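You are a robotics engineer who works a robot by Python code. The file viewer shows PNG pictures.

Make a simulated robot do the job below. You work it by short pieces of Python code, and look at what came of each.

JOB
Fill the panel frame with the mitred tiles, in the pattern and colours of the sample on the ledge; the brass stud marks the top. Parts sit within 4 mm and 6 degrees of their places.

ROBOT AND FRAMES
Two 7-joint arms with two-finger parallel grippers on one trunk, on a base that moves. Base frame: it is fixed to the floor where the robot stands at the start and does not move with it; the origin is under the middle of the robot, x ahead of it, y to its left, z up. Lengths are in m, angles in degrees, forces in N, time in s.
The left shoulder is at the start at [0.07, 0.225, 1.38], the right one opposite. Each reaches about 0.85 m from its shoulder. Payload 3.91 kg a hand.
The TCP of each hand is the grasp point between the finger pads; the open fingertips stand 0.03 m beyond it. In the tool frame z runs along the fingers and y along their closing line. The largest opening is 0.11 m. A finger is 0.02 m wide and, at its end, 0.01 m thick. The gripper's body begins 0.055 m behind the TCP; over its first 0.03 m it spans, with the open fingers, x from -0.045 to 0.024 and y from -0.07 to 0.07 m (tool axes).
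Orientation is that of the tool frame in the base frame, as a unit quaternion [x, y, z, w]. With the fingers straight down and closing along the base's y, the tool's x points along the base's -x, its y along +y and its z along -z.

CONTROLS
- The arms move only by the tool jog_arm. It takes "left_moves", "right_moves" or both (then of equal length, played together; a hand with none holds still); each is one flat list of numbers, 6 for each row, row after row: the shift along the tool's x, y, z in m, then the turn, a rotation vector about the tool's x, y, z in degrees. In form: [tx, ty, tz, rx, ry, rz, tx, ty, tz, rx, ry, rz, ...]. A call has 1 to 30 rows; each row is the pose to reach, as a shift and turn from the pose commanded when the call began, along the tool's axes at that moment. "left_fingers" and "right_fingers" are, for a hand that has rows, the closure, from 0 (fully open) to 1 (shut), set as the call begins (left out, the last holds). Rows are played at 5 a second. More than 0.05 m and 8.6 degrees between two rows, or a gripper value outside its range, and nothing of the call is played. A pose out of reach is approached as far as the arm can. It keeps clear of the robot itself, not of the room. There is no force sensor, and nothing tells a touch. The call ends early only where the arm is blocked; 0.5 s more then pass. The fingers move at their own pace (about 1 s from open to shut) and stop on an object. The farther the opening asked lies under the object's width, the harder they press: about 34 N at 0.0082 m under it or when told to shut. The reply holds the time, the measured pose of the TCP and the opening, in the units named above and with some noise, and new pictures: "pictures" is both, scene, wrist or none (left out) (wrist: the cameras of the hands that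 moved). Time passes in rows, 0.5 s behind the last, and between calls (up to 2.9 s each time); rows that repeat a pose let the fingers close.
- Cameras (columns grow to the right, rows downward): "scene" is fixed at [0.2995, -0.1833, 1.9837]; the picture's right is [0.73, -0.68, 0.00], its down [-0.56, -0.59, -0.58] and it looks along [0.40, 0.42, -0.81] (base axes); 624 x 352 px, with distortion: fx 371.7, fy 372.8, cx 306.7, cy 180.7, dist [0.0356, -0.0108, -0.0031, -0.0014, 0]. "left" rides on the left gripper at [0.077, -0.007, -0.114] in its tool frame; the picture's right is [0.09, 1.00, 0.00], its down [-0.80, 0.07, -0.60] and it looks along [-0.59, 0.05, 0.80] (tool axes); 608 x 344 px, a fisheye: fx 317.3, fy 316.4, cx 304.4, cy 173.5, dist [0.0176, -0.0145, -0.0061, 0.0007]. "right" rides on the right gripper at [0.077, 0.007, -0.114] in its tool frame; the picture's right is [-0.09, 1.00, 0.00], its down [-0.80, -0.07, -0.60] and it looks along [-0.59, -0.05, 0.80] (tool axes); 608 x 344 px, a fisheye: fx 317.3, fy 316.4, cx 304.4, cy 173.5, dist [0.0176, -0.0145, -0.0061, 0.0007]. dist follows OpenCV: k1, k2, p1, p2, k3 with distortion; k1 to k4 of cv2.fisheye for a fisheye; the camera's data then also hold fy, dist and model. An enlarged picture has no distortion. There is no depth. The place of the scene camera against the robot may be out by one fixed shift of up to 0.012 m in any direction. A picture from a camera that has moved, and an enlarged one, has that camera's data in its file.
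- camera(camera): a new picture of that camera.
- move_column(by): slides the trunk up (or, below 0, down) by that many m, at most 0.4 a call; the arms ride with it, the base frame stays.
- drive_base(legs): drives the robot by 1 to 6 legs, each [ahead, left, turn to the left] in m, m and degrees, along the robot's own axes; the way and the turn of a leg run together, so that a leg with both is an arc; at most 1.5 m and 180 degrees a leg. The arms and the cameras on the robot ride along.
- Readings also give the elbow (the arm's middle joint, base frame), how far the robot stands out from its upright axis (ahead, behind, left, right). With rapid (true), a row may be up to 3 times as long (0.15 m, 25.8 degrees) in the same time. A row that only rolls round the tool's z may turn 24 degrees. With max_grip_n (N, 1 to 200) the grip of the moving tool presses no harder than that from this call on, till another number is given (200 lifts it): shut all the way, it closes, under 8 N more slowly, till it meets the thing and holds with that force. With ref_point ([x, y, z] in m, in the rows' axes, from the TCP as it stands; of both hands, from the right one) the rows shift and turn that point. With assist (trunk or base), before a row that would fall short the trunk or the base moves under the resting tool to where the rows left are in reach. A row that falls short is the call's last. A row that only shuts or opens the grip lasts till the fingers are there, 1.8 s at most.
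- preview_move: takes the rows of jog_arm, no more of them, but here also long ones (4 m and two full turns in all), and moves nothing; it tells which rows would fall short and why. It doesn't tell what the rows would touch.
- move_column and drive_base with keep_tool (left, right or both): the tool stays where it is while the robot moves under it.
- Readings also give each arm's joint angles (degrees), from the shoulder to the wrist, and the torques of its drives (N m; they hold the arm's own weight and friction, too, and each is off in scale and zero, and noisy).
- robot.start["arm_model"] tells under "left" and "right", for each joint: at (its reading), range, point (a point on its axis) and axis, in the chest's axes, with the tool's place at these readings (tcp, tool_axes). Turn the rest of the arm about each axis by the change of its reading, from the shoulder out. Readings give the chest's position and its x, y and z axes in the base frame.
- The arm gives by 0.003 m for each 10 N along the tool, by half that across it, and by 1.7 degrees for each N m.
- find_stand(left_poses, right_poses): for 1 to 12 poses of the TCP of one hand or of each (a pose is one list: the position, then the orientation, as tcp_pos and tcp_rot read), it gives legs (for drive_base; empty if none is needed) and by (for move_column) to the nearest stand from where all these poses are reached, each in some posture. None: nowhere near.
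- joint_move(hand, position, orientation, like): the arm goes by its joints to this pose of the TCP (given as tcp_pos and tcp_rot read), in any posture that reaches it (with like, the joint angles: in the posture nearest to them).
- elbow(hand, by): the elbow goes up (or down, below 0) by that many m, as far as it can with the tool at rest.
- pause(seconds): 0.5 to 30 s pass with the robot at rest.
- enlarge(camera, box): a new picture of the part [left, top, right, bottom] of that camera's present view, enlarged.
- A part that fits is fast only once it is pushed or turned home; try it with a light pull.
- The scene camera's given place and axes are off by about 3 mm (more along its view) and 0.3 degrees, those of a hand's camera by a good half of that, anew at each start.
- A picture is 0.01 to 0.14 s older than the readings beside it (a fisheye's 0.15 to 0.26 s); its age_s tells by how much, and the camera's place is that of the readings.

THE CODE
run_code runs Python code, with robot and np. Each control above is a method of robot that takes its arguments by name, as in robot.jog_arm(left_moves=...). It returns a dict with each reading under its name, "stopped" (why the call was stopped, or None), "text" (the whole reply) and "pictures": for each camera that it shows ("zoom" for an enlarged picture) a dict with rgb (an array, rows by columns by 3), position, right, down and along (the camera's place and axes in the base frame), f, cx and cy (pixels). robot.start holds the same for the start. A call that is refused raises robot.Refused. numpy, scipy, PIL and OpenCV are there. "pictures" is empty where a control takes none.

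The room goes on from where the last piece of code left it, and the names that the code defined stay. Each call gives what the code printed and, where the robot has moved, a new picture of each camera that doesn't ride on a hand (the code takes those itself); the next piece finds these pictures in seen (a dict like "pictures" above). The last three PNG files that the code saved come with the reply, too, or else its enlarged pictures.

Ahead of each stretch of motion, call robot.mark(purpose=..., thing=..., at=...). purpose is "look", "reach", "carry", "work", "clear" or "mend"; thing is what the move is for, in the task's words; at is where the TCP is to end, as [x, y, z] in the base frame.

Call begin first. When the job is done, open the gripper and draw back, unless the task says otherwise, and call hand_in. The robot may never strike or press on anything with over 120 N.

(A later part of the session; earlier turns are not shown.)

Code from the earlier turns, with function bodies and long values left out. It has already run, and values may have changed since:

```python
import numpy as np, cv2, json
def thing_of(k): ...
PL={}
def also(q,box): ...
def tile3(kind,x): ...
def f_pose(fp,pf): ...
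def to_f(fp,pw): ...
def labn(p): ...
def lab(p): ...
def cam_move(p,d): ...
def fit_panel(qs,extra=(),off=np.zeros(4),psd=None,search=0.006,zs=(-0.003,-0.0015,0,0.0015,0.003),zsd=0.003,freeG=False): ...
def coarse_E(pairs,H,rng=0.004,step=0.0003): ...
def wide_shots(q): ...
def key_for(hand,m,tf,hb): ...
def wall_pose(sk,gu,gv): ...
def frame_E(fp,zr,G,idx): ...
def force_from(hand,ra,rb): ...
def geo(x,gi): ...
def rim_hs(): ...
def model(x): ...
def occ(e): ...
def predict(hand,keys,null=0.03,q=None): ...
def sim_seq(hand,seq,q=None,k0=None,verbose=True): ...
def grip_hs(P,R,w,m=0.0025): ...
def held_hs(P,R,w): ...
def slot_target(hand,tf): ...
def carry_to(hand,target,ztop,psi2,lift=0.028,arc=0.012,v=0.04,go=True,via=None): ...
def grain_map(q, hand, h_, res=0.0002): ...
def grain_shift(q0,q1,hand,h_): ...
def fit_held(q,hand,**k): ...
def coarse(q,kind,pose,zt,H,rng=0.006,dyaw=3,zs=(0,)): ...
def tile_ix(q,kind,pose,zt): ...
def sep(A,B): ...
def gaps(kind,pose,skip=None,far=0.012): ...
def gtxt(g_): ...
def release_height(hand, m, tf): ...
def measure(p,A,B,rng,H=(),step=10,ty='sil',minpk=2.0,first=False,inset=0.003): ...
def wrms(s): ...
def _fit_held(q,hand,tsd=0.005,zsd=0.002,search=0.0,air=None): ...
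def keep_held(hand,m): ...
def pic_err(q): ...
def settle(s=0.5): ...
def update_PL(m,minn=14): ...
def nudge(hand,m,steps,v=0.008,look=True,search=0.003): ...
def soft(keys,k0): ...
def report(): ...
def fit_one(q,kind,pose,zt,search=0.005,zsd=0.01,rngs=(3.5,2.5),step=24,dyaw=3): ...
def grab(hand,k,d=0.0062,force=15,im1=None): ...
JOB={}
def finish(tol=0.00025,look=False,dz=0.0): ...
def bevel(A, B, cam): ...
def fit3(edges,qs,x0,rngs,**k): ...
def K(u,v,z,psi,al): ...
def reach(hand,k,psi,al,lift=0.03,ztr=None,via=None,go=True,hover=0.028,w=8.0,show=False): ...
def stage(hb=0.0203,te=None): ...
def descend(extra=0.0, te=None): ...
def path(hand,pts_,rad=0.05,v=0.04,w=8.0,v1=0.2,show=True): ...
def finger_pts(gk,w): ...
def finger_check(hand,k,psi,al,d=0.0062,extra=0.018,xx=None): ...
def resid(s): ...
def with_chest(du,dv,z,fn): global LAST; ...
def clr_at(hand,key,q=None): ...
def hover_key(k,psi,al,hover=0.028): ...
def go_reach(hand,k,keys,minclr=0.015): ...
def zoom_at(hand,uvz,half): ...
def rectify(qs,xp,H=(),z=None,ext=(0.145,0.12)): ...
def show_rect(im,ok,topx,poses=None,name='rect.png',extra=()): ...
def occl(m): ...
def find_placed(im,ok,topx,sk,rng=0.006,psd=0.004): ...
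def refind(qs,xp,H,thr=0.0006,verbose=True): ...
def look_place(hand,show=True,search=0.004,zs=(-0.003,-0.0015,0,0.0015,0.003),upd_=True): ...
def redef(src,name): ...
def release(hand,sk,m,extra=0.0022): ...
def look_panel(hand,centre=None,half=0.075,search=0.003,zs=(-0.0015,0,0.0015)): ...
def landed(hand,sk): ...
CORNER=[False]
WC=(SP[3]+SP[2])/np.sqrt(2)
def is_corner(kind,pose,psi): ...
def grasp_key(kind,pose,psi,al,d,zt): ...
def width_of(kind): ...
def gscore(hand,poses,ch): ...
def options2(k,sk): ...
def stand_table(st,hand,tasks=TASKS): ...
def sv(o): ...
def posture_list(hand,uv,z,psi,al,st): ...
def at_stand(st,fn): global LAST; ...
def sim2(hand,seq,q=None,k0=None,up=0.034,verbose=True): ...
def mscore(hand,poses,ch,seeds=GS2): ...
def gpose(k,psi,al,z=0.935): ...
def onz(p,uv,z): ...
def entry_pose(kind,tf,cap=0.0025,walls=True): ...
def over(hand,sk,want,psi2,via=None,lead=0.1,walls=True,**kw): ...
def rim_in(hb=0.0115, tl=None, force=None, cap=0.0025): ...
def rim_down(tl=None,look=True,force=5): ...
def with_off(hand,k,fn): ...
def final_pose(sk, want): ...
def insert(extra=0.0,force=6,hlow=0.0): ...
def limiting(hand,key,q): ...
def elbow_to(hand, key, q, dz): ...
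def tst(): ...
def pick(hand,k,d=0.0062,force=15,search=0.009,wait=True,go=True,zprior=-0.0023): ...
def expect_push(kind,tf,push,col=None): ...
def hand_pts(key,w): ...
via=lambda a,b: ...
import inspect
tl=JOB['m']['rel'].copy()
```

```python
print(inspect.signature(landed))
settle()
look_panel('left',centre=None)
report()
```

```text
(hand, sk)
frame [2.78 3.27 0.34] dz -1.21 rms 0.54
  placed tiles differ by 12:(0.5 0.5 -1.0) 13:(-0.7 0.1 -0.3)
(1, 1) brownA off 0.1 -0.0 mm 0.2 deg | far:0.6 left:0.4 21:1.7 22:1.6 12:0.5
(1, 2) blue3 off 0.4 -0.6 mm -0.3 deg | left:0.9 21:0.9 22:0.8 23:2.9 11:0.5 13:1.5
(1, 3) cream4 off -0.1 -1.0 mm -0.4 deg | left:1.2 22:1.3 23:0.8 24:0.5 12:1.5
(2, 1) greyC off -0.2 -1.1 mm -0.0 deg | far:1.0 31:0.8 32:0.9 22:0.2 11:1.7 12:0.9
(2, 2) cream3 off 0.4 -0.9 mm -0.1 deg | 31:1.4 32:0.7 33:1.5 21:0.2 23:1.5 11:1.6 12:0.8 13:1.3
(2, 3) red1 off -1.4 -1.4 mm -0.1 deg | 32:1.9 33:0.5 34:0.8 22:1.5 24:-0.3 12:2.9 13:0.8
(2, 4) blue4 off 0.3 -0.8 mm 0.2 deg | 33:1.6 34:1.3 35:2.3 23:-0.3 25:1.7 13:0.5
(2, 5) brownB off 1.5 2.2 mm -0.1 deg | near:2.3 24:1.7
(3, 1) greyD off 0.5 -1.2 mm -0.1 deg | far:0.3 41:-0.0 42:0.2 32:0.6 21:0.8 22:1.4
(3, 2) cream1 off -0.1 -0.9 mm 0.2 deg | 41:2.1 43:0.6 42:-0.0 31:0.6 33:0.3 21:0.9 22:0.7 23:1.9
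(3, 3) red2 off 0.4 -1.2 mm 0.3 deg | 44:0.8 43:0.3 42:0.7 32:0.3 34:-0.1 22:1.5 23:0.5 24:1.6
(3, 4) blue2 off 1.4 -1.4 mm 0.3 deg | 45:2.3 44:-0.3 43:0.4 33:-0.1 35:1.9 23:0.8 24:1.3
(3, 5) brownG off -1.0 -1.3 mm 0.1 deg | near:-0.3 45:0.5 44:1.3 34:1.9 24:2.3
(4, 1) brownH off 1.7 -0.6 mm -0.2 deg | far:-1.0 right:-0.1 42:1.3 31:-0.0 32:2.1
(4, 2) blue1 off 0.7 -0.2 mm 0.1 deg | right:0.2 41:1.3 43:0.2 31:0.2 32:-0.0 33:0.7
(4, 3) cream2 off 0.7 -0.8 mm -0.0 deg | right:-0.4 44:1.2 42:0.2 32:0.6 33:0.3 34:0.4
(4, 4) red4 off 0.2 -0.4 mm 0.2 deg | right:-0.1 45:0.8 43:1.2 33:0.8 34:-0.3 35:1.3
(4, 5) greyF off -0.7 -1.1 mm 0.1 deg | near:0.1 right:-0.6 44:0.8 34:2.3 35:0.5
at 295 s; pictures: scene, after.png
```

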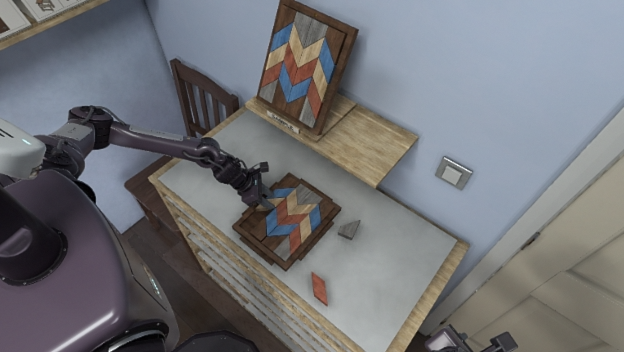

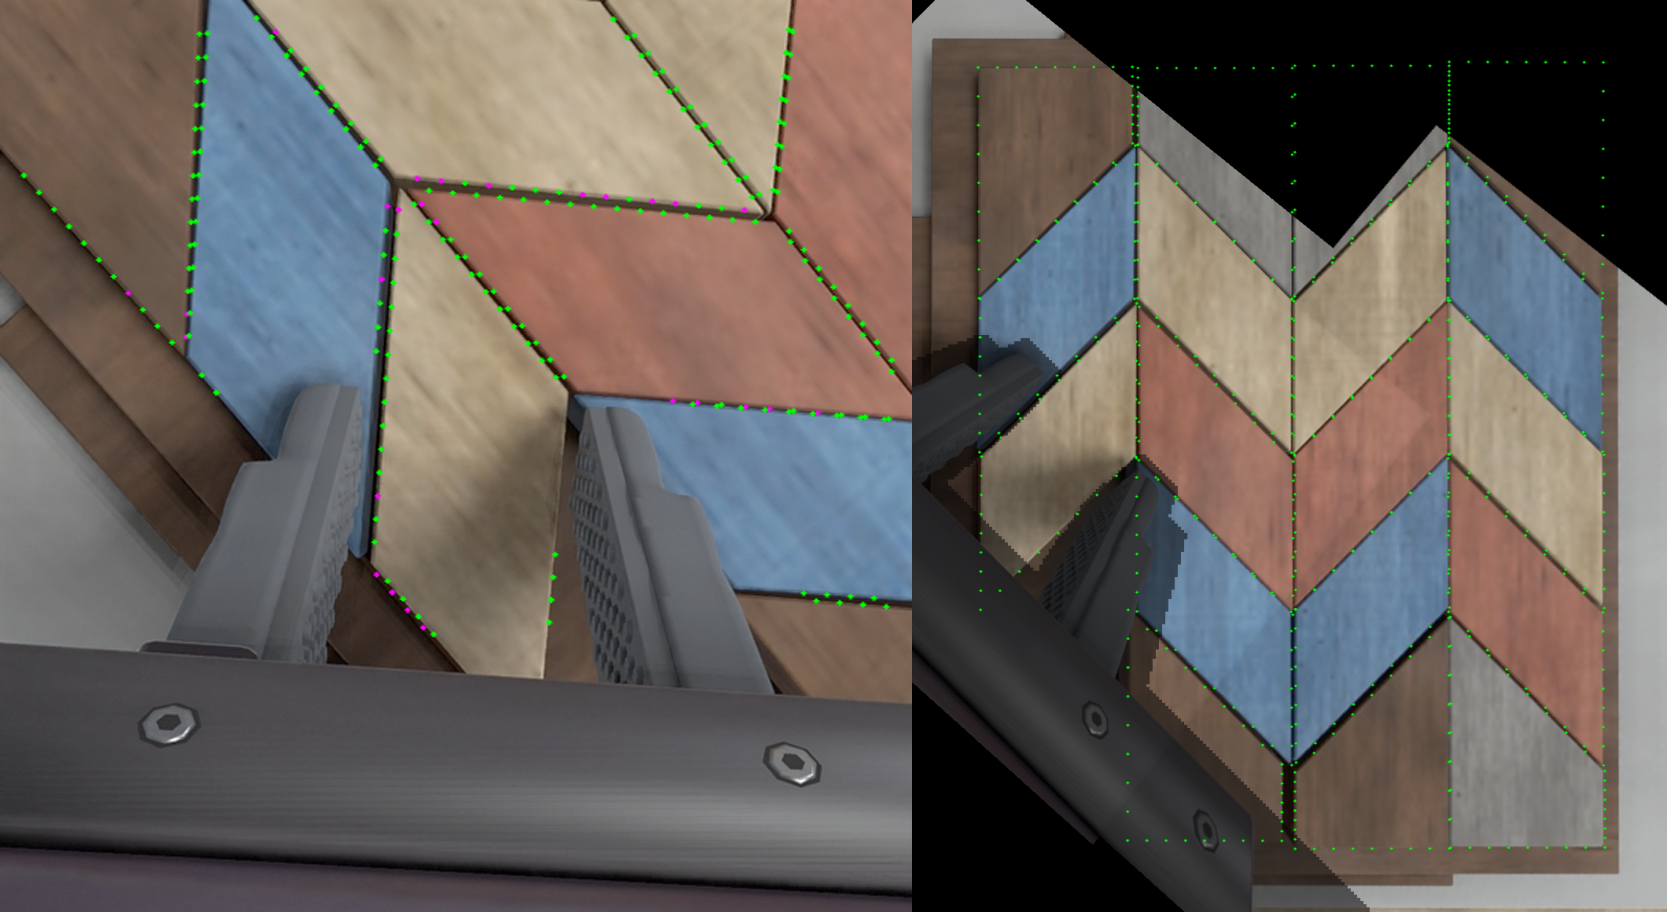

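```python
with_off('left','red3',lambda:reach('left','red3',-134,24,lift=0.025,ztr=0.96))
r=pick('left','red3',go=False)
```

```text
reach red3 14 rows; worst [17.412  0.075  0.278  0.088] every row is in reach end q [  73.   -3. -110.   51.  -54.   20. -154.]
t 298.3 left rows 14 err mm [ 0.3 -2.1 -0.2] deg [0.13 0.33] w 0.0521 q [67.3, -1.3, -97.5, 49.4, -62.5, 10.4, -162.4] clear [0.086 0.298 0.087] chest z 1.4404
tile off [ 1.18  3.21  0.18 -2.43] rms 0.16 n 49
at 299 s; pictures: scene, pick.png
```

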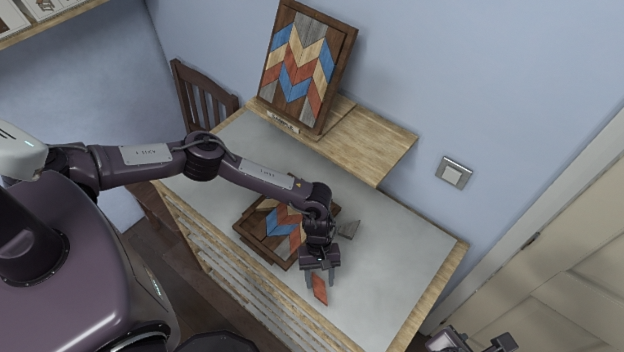

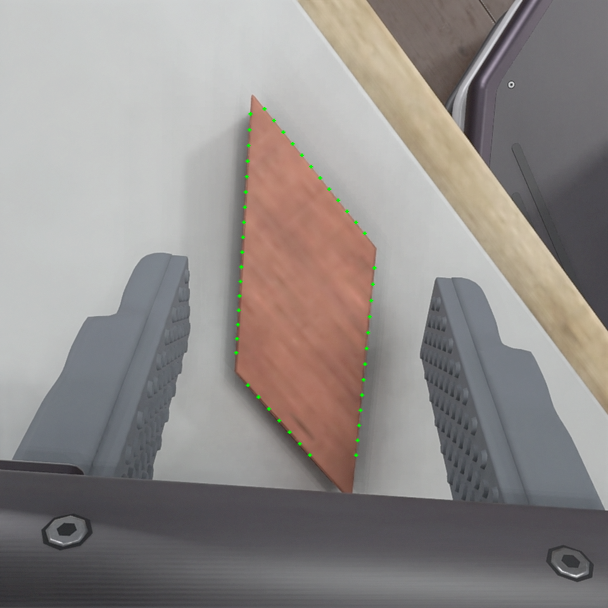

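```python
r=grab('left','red3',d=0.0057)
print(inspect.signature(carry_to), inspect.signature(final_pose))
```

```text
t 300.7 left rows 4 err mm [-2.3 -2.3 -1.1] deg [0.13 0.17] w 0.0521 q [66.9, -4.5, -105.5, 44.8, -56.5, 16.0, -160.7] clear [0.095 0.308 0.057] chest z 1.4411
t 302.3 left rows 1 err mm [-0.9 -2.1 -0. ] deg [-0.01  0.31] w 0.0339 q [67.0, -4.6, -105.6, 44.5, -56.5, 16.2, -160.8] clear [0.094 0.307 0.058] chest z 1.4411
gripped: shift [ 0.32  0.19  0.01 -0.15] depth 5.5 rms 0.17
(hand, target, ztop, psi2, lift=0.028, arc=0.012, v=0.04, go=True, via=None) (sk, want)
at 302 s; pictures: scene, pick.png
```

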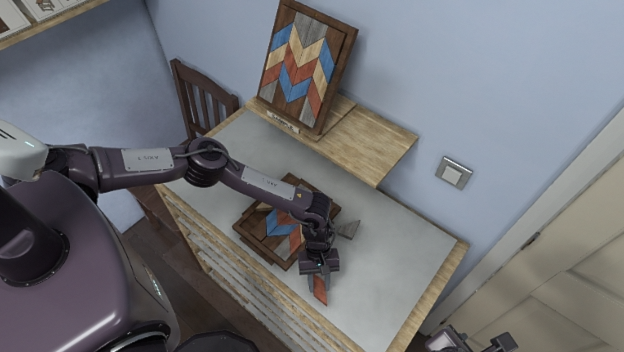

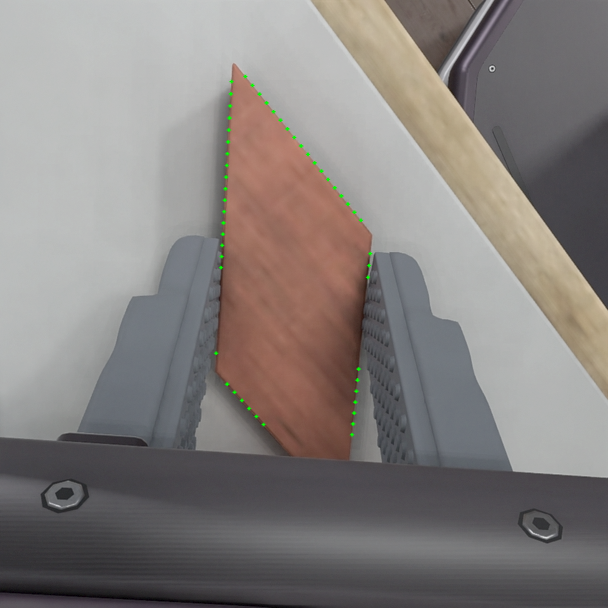

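```python
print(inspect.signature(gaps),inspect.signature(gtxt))
for want in ({'du':0.9,'left':1.5,'push':[(1,3),(2,4),(2,5),(3,4)]},{'du':1.5,'left':1.3,'push':[(1,3),(2,4),(2,5),(3,4),(1,2)]}):
    p=final_pose((1,4),want); print(want,p)
    try:
        print(gtxt(gaps((1,4),p)))
    except Exception as e: print('E',e)
print(PL[(1,3)],PL[(2,5)],PL[(2,4)])
import dis
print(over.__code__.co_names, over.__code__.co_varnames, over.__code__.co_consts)
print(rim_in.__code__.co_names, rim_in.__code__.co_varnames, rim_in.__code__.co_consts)
```

```text
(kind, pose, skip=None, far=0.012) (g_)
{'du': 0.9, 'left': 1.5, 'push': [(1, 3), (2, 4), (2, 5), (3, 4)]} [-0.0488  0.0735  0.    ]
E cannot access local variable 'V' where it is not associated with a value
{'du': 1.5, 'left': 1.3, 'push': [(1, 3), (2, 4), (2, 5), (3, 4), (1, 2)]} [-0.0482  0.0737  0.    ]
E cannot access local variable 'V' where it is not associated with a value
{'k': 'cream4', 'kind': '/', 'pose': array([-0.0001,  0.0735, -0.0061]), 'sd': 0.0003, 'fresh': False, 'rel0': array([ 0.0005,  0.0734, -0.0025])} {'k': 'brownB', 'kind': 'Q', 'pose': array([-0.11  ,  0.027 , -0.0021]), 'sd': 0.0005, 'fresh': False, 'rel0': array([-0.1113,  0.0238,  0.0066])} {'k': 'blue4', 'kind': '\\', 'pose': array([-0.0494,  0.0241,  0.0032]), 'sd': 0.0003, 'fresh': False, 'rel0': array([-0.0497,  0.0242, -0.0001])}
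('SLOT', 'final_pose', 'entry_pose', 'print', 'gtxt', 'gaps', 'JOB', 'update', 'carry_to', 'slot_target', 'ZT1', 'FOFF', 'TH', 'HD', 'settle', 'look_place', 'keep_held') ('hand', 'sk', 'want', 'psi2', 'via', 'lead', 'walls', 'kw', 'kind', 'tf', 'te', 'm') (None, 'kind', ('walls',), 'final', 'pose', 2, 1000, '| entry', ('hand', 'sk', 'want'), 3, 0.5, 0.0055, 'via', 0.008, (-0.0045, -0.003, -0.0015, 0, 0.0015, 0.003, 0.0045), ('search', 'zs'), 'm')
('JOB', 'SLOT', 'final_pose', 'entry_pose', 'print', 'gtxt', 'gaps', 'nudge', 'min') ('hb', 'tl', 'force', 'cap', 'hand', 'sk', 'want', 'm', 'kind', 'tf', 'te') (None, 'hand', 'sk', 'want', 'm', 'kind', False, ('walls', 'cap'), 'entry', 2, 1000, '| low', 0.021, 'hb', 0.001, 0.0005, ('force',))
at 302 s; pictures: none, as the robot has not moved
```

```python
want={'du':1.1,'left':1.4,'push':[(1,3),(2,4),(2,5),(3,4)]}
print(gtxt(gaps('/',final_pose((1,4),want))))
r=over('left',(1,4),want,-45,arc=0.007,walls=False)
```

```text
left:1.4 23:1.2 24:0.4 25:-1.4 13:-0.3
final [ 1.0973 -0.9077] left:1.4 23:1.2 24:0.4 25:-1.4 13:-0.3 | entry [-8.61   4.754] left:-3.4 24:5.2 25:2.4 13:2.5
carry 15 rows; worst [14.961  0.091  0.304  0.077] every row is in reach end q [ 59.  62. -96. 104. -34. -21. -95.]
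t 306.3 left rows 15 err mm [-1.9 -3.2  0.3] deg [-0.08 -0.43] w 0.0339 q [51.2, 62.0, -86.4, 105.0, -37.1, -23.7, -97.3] clear [0.122 0.321 0.094] chest z 1.4404
held moved [-0.34  0.02 -0.34  0.23  0.09  0.12] tilt [0.58 0.97] depth 5.7 rms 0.48
frame [2.47 3.62 0.32] dz -1.28 tilt [-0.03 -0.42] rms 0.47 n 646 | tile in frame [-57.87  79.83  -0.73] bottom 24.8
  placed tiles differ by 33:(0.5 0.1 -0.2) 25:(0.1 -0.2 -0.4) 11:(-0.6 0.1 -0.0) 12:(0.2 0.4 -0.5)
  gaps left:-5.4 24:5.9 25:4.2 13:2.2
at 307 s; pictures: scene, place.png
```

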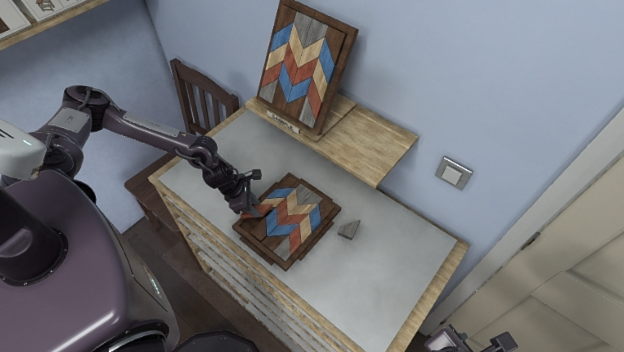

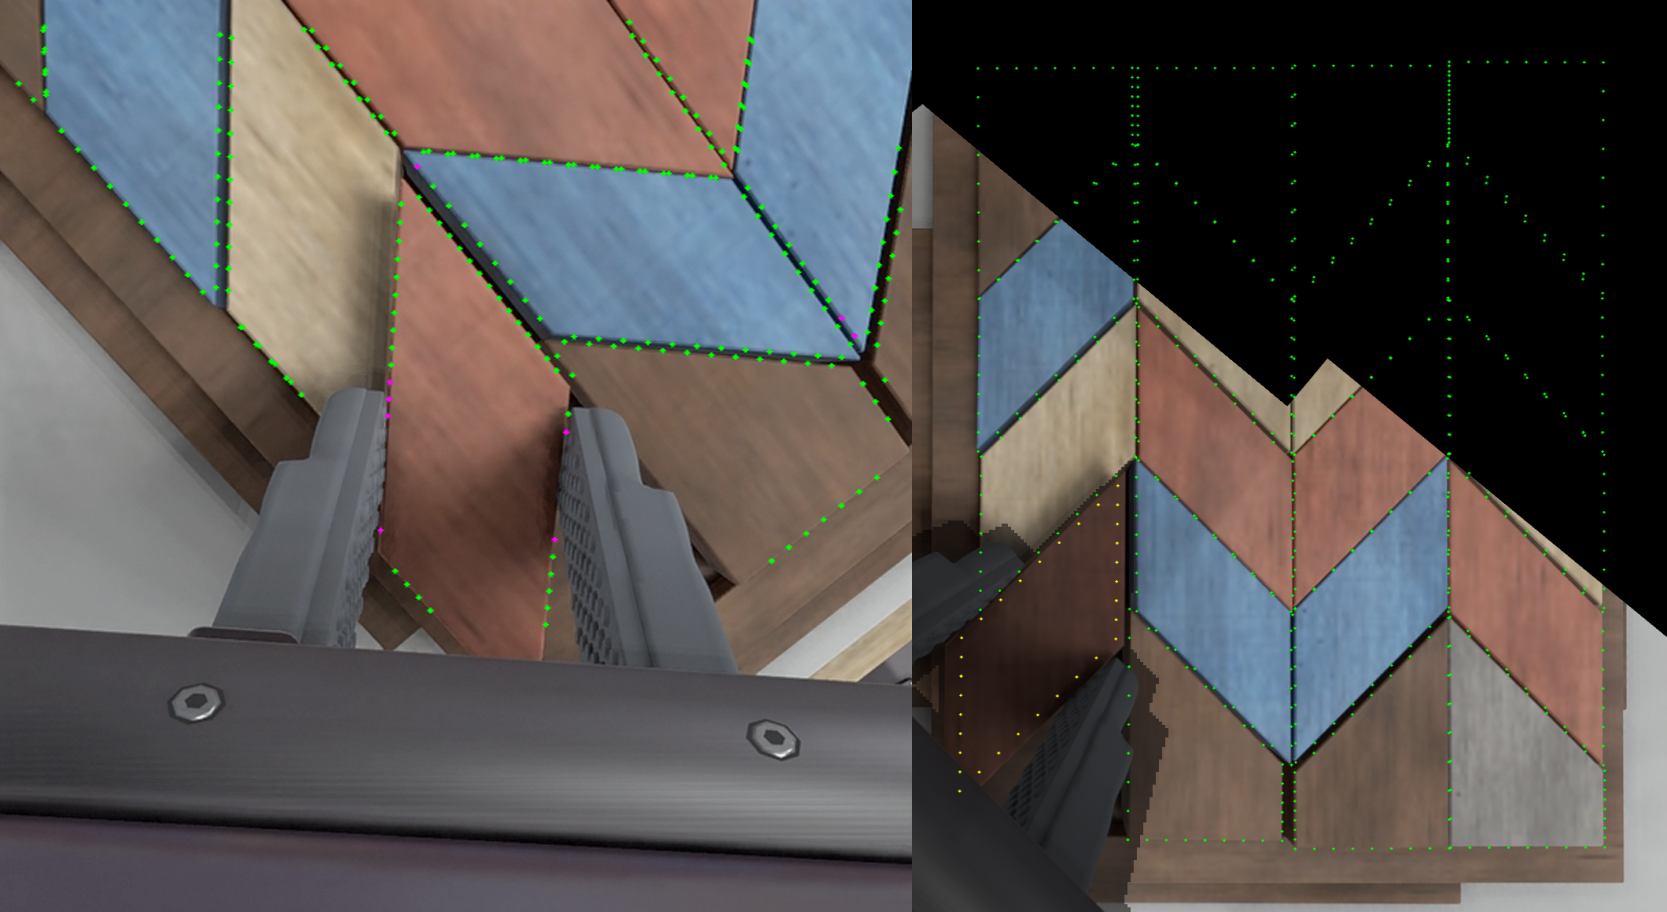

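```python
r=rim_in(force=8)
```

```text
entry [-8.1636  4.3447] left:-3.0 24:4.7 25:2.4 13:2.5 | low left:1.4 23:1.0 24:0.3 25:-1.2 13:-0.3
t 308.0 left rows 4 err mm [-2.  -1.6 -0.3] deg [ 0.02 -0.1 ] w 0.0339 q [52.1, 59.2, -88.7, 101.3, -35.0, -23.2, -97.2] clear [0.121 0.312 0.08 ] chest z 1.4405
  found moved 13:(0.2 0.5 1.3)
held moved [0.18 0.01 0.15 0.29 0.04 0.04] tilt [0.35 0.63] depth 6.0 rms 0.50
frame [2.29 3.4  0.22] dz -0.74 tilt [ 0.1  -0.29] rms 0.42 n 645 | tile in frame [-48.37  73.76   0.37] bottom 11.3
  placed tiles differ by 23:(0.4 -0.3 -0.1) 24:(0.2 -0.6 -0.1) 25:(0.0 -0.5 -1.2) 11:(-0.8 -0.2 -0.3) 13:(0.4 -0.1 -0.4)
  gaps left:1.3 23:1.6 24:0.9 25:-0.4 13:-0.2
  commanded [  9.26  -6.19 -13.33] missed by [ 0.23  0.11 -0.24  0.37] F [-1.   0.8  1.1]
at 309 s; pictures: scene, place.png
```

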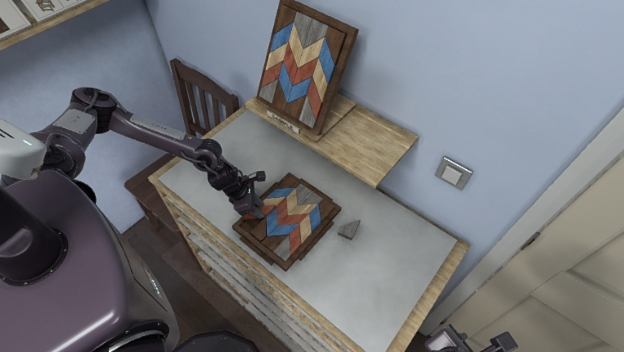

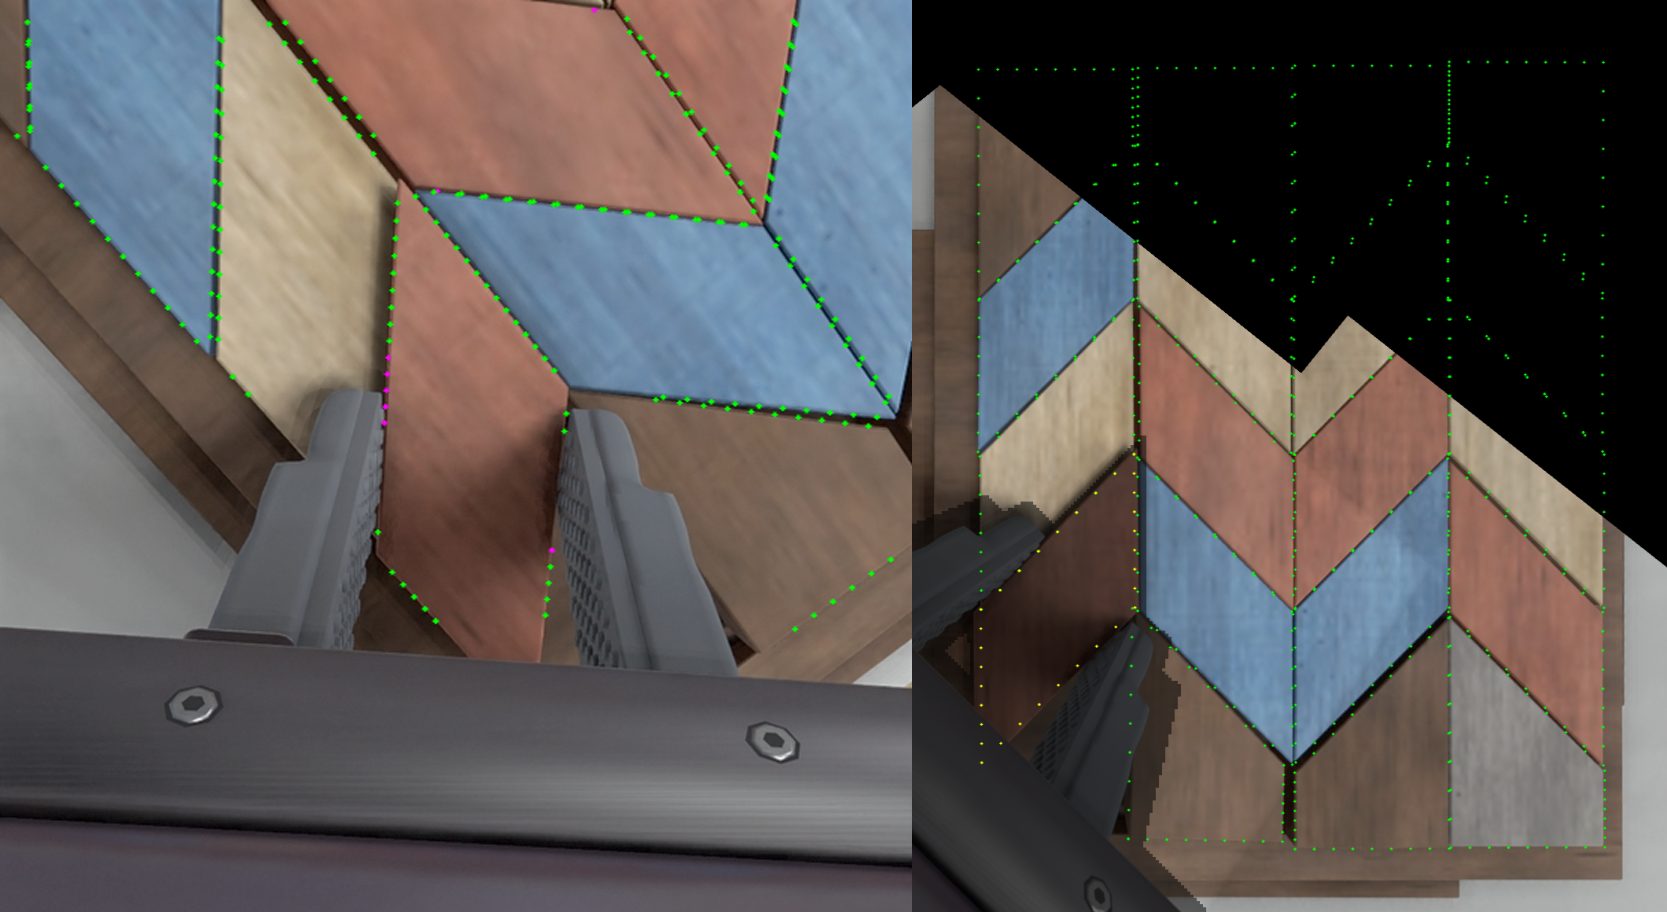

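```python
tl=JOB['m']['rel'].copy(); tl[0]-=0.0002; tl[2]=0.002
r=rim_down(tl=tl,force=5)
```

```text
t 309.6 left rows 3 err mm [-1.7 -2.5 -2.2] deg [-0.17 -0.25] w 0.0339 q [51.8, 58.9, -88.9, 100.8, -34.6, -23.0, -98.0] clear [0.124 0.312 0.074] chest z 1.4405
  found moved 25:(-1.3 -0.5 -0.8)
held moved [0.09 0.01 0.09 0.07 0.03 0.03] tilt [0.43 0.7 ] depth 5.8 rms 0.48
frame [3.   3.85 0.22] dz -0.73 tilt [ 0.11 -0.25] rms 0.44 n 658 | tile in frame [-49.42  73.4   -0.19] bottom 6.9
  placed tiles differ by 24:(0.1 -0.3 -0.1) 11:(-0.3 -0.2 -0.1)
  gaps left:1.5 23:0.9 24:0.4 25:0.2 13:0.7
  missed by [-0.85 -0.36 -0.23] F [ 0.9 -0.5 -1.1]
at 310 s; pictures: scene, place.png
```

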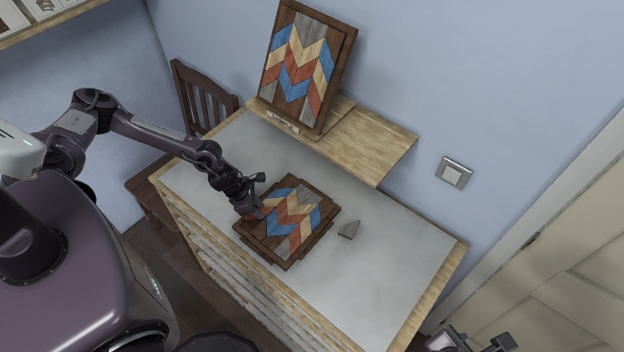

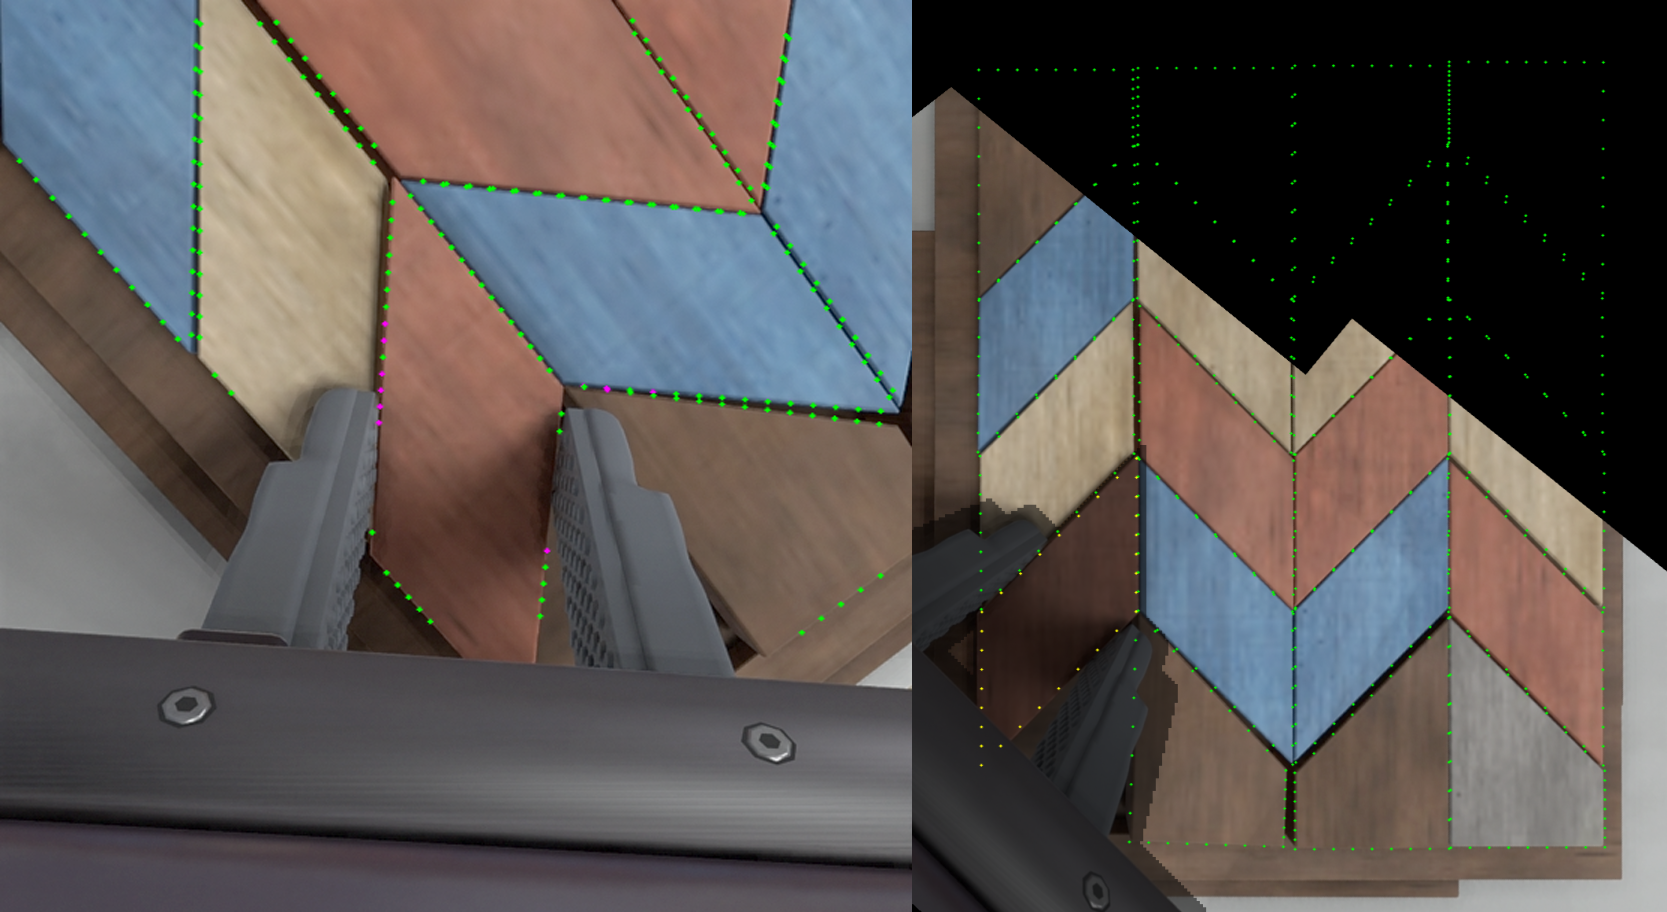

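```python
release('left',(1,4),JOB['m'])
settle()
look_panel('left',centre=None)
report()
print(CORNER, WC)
```

```text
t 310.8 left rows 1 err mm [-1.2 -2.7 -1.7] deg [-0.17 -0.25] w 0.038 q [51.9, 58.8, -88.9, 100.7, -34.8, -23.0, -97.9] clear [0.123 0.311 0.075] chest z 1.4405
  found moved 14:(-0.4 0.3 1.5)
frame [2.54 4.03 0.23] dz -1.45 rms 0.45
  placed tiles differ by 24:(0.0 -0.3 -0.0) 13:(0.3 0.1 -0.2)
(1, 1) brownA off -0.8 -0.2 mm -0.0 deg | far:1.6 left:0.7 21:1.5 22:1.5 12:-0.3
(1, 2) blue3 off 0.3 -0.3 mm -0.5 deg | left:0.4 21:1.1 22:1.0 23:3.0 11:-0.3 13:0.1
(1, 3) cream4 off 0.6 -0.5 mm 0.4 deg | left:1.0 22:1.5 23:1.8 24:1.9 12:0.1 14:0.4
(1, 4) red3 off -0.1 -1.0 mm 1.4 deg | left:1.5 23:2.5 24:1.0 25:0.4 13:0.4
(2, 1) greyC off -0.2 -1.1 mm -0.0 deg | far:1.0 31:0.8 32:0.9 22:0.1 11:1.5 12:1.1
(2, 2) cream3 off 0.4 -0.9 mm -0.2 deg | 31:1.4 32:0.7 33:1.4 21:0.1 23:1.1 11:1.5 12:1.0 13:1.5
(2, 3) red1 off -1.1 -1.6 mm -0.2 deg | 32:1.4 33:0.5 34:0.6 22:1.1 24:-0.4 12:3.0 13:1.8 14:2.5
(2, 4) blue4 off 0.5 -1.3 mm 0.1 deg | 33:1.5 34:0.8 35:2.3 23:-0.4 25:0.6 13:1.9 14:1.0
(2, 5) brownB off 0.3 1.3 mm -1.8 deg | near:0.4 35:2.9 24:0.6 14:0.4
(3, 1) greyD off 0.5 -1.2 mm -0.1 deg | far:0.3 41:-0.0 42:0.2 32:0.6 21:0.8 22:1.4
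(3, 2) cream1 off -0.1 -0.9 mm 0.2 deg | 41:2.2 43:0.8 42:0.0 31:0.6 33:0.3 21:0.9 22:0.7 23:1.4
(3, 3) red2 off 0.8 -1.4 mm 0.1 deg | 44:0.8 43:0.1 42:0.2 32:0.3 34:0.1 22:1.4 23:0.5 24:1.5
(3, 4) blue2 off 1.4 -1.4 mm 0.2 deg | 45:2.3 44:-0.3 43:0.6 33:0.1 35:2.1 23:0.6 24:0.8
(3, 5) brownG off -1.2 -1.3 mm 0.2 deg | near:-0.5 45:0.5 44:1.4 34:2.1 24:2.3 25:2.9
(4, 1) brownH off 1.7 -0.6 mm -0.2 deg | far:-1.0 right:-0.1 42:1.3 31:-0.0 32:2.2
(4, 2) blue1 off 0.7 -0.2 mm 0.1 deg | right:0.2 41:1.3 43:-0.1 31:0.2 32:0.0 33:0.2
(4, 3) cream2 off 0.9 -0.9 mm -0.2 deg | right:-0.4 44:1.3 42:-0.1 32:0.8 33:0.1 34:0.6
(4, 4) red4 off 0.2 -0.4 mm 0.2 deg | right:-0.1 45:0.8 43:1.3 33:0.8 34:-0.3 35:1.4
(4, 5) greyF off -0.7 -1.1 mm 0.2 deg | near:0.0 right:-0.6 44:0.8 34:2.3 35:0.5
[False] 0.051866282400033256
at 311 s; pictures: scene, after.png
```

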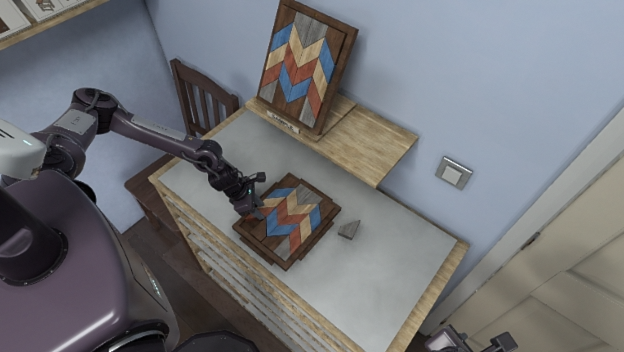

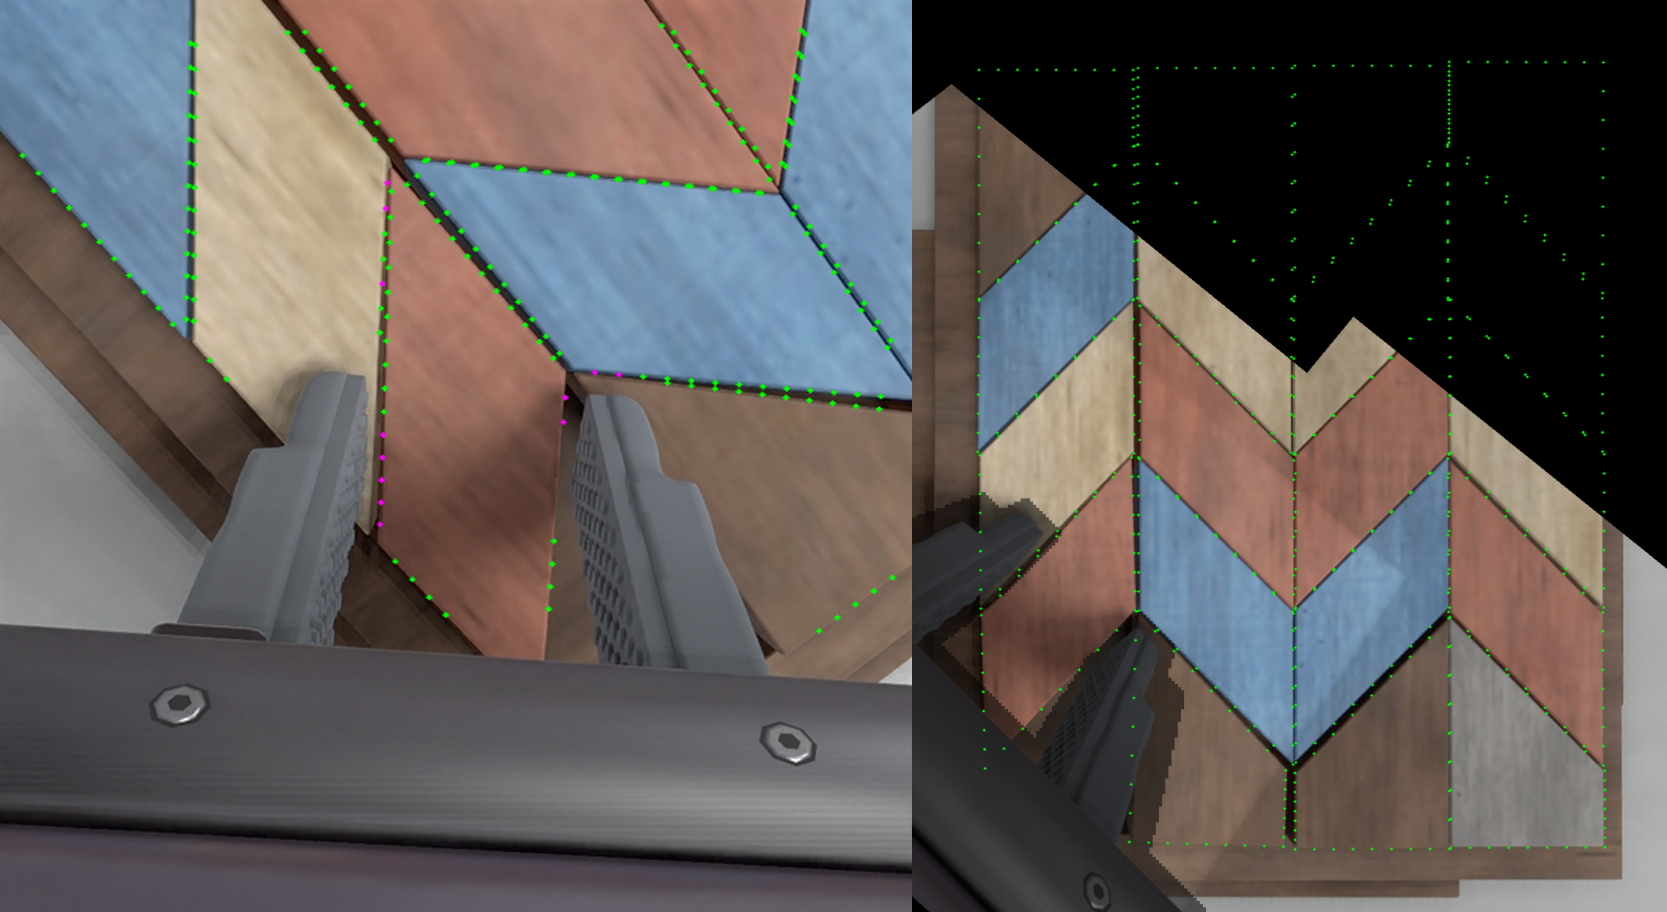

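```python
print([n for n in ('T','TL','LOOSE','TILES','LT') if n in globals()])
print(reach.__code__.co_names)
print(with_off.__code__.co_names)
with_off('left','greyE',lambda:reach('left','greyE',-31,33,lift=0.025,ztr=0.962,go=False,show=True))
print(CORNER)
```

```text
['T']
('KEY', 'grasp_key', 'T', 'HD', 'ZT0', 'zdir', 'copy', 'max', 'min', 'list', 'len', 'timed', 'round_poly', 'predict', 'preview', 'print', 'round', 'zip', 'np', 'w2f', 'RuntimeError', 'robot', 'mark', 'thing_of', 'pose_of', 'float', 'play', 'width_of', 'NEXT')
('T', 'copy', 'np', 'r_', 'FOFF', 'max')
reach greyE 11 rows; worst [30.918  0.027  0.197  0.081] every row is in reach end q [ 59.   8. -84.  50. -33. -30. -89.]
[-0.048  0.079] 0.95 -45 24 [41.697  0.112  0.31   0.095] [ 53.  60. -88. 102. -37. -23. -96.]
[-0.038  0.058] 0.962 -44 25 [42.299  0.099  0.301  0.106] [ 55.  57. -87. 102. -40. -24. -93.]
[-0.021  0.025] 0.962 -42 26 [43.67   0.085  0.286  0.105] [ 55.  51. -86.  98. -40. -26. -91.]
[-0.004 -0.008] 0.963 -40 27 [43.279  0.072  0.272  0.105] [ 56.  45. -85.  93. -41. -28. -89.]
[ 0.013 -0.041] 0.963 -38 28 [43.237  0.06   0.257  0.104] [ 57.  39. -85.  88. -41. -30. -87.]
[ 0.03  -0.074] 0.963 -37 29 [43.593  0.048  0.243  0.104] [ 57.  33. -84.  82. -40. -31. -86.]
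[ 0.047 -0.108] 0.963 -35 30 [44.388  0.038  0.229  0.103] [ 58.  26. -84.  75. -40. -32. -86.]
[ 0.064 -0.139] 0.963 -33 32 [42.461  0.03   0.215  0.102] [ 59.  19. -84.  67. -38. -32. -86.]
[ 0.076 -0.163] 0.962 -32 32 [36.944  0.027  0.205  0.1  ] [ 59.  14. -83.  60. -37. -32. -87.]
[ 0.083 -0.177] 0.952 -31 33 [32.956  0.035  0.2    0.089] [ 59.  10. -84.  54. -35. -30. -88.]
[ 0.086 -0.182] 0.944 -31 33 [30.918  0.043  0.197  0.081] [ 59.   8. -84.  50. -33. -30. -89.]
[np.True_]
at 311 s; pictures: scene
```

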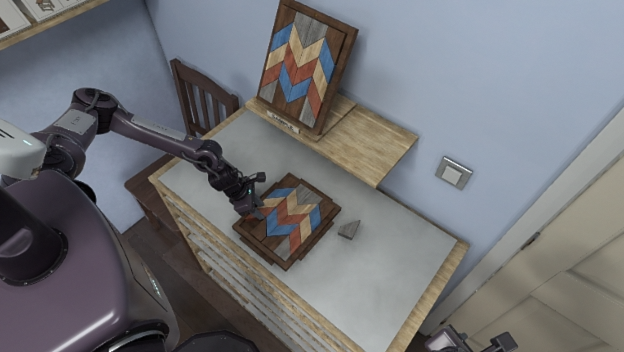

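```python
with_off('left','greyE',lambda:reach('left','greyE',-31,33,lift=0.022,ztr=0.955,go=False))
with_off('left','greyE',lambda:reach('left','greyE',-31,33,lift=0.022,ztr=0.955))
r=pick('left','greyE',go=False)
```

```text
reach greyE 11 rows; worst [30.924  0.028  0.197  0.081] every row is in reach end q [ 59.   8. -84.  50. -33. -30. -89.]
reach greyE 11 rows; worst [30.924  0.028  0.197  0.081] every row is in reach end q [ 59.   8. -84.  50. -33. -30. -89.]
t 314.0 left rows 11 err mm [-1.  -2.5 -1.7] deg [-0.08 -0.26] w 0.07 q [58.6, 8.4, -84.3, 52.3, -33.5, -30.6, -88.4] clear [0.044 0.198 0.08 ] chest z 1.441
tile off [ 3.61  3.98  0.29 -2.16] rms 0.78 n 51
Traceback (most recent call last):
  File "code205", line 3, in <module>
    r=pick('left','greyE',go=False)
  File "code166", line 9, in pick
    if s.rms>0.7 or abs(xx[3]-ZT0+0.0015)>0.0045: raise RuntimeError('doubtful fit')
                                                  ^^^^^^^^^^^^^^^^^^^^^^^^^^^^^^^^^^
RuntimeError: doubtful fit
at 315 s; pictures: scene, pick.png
```

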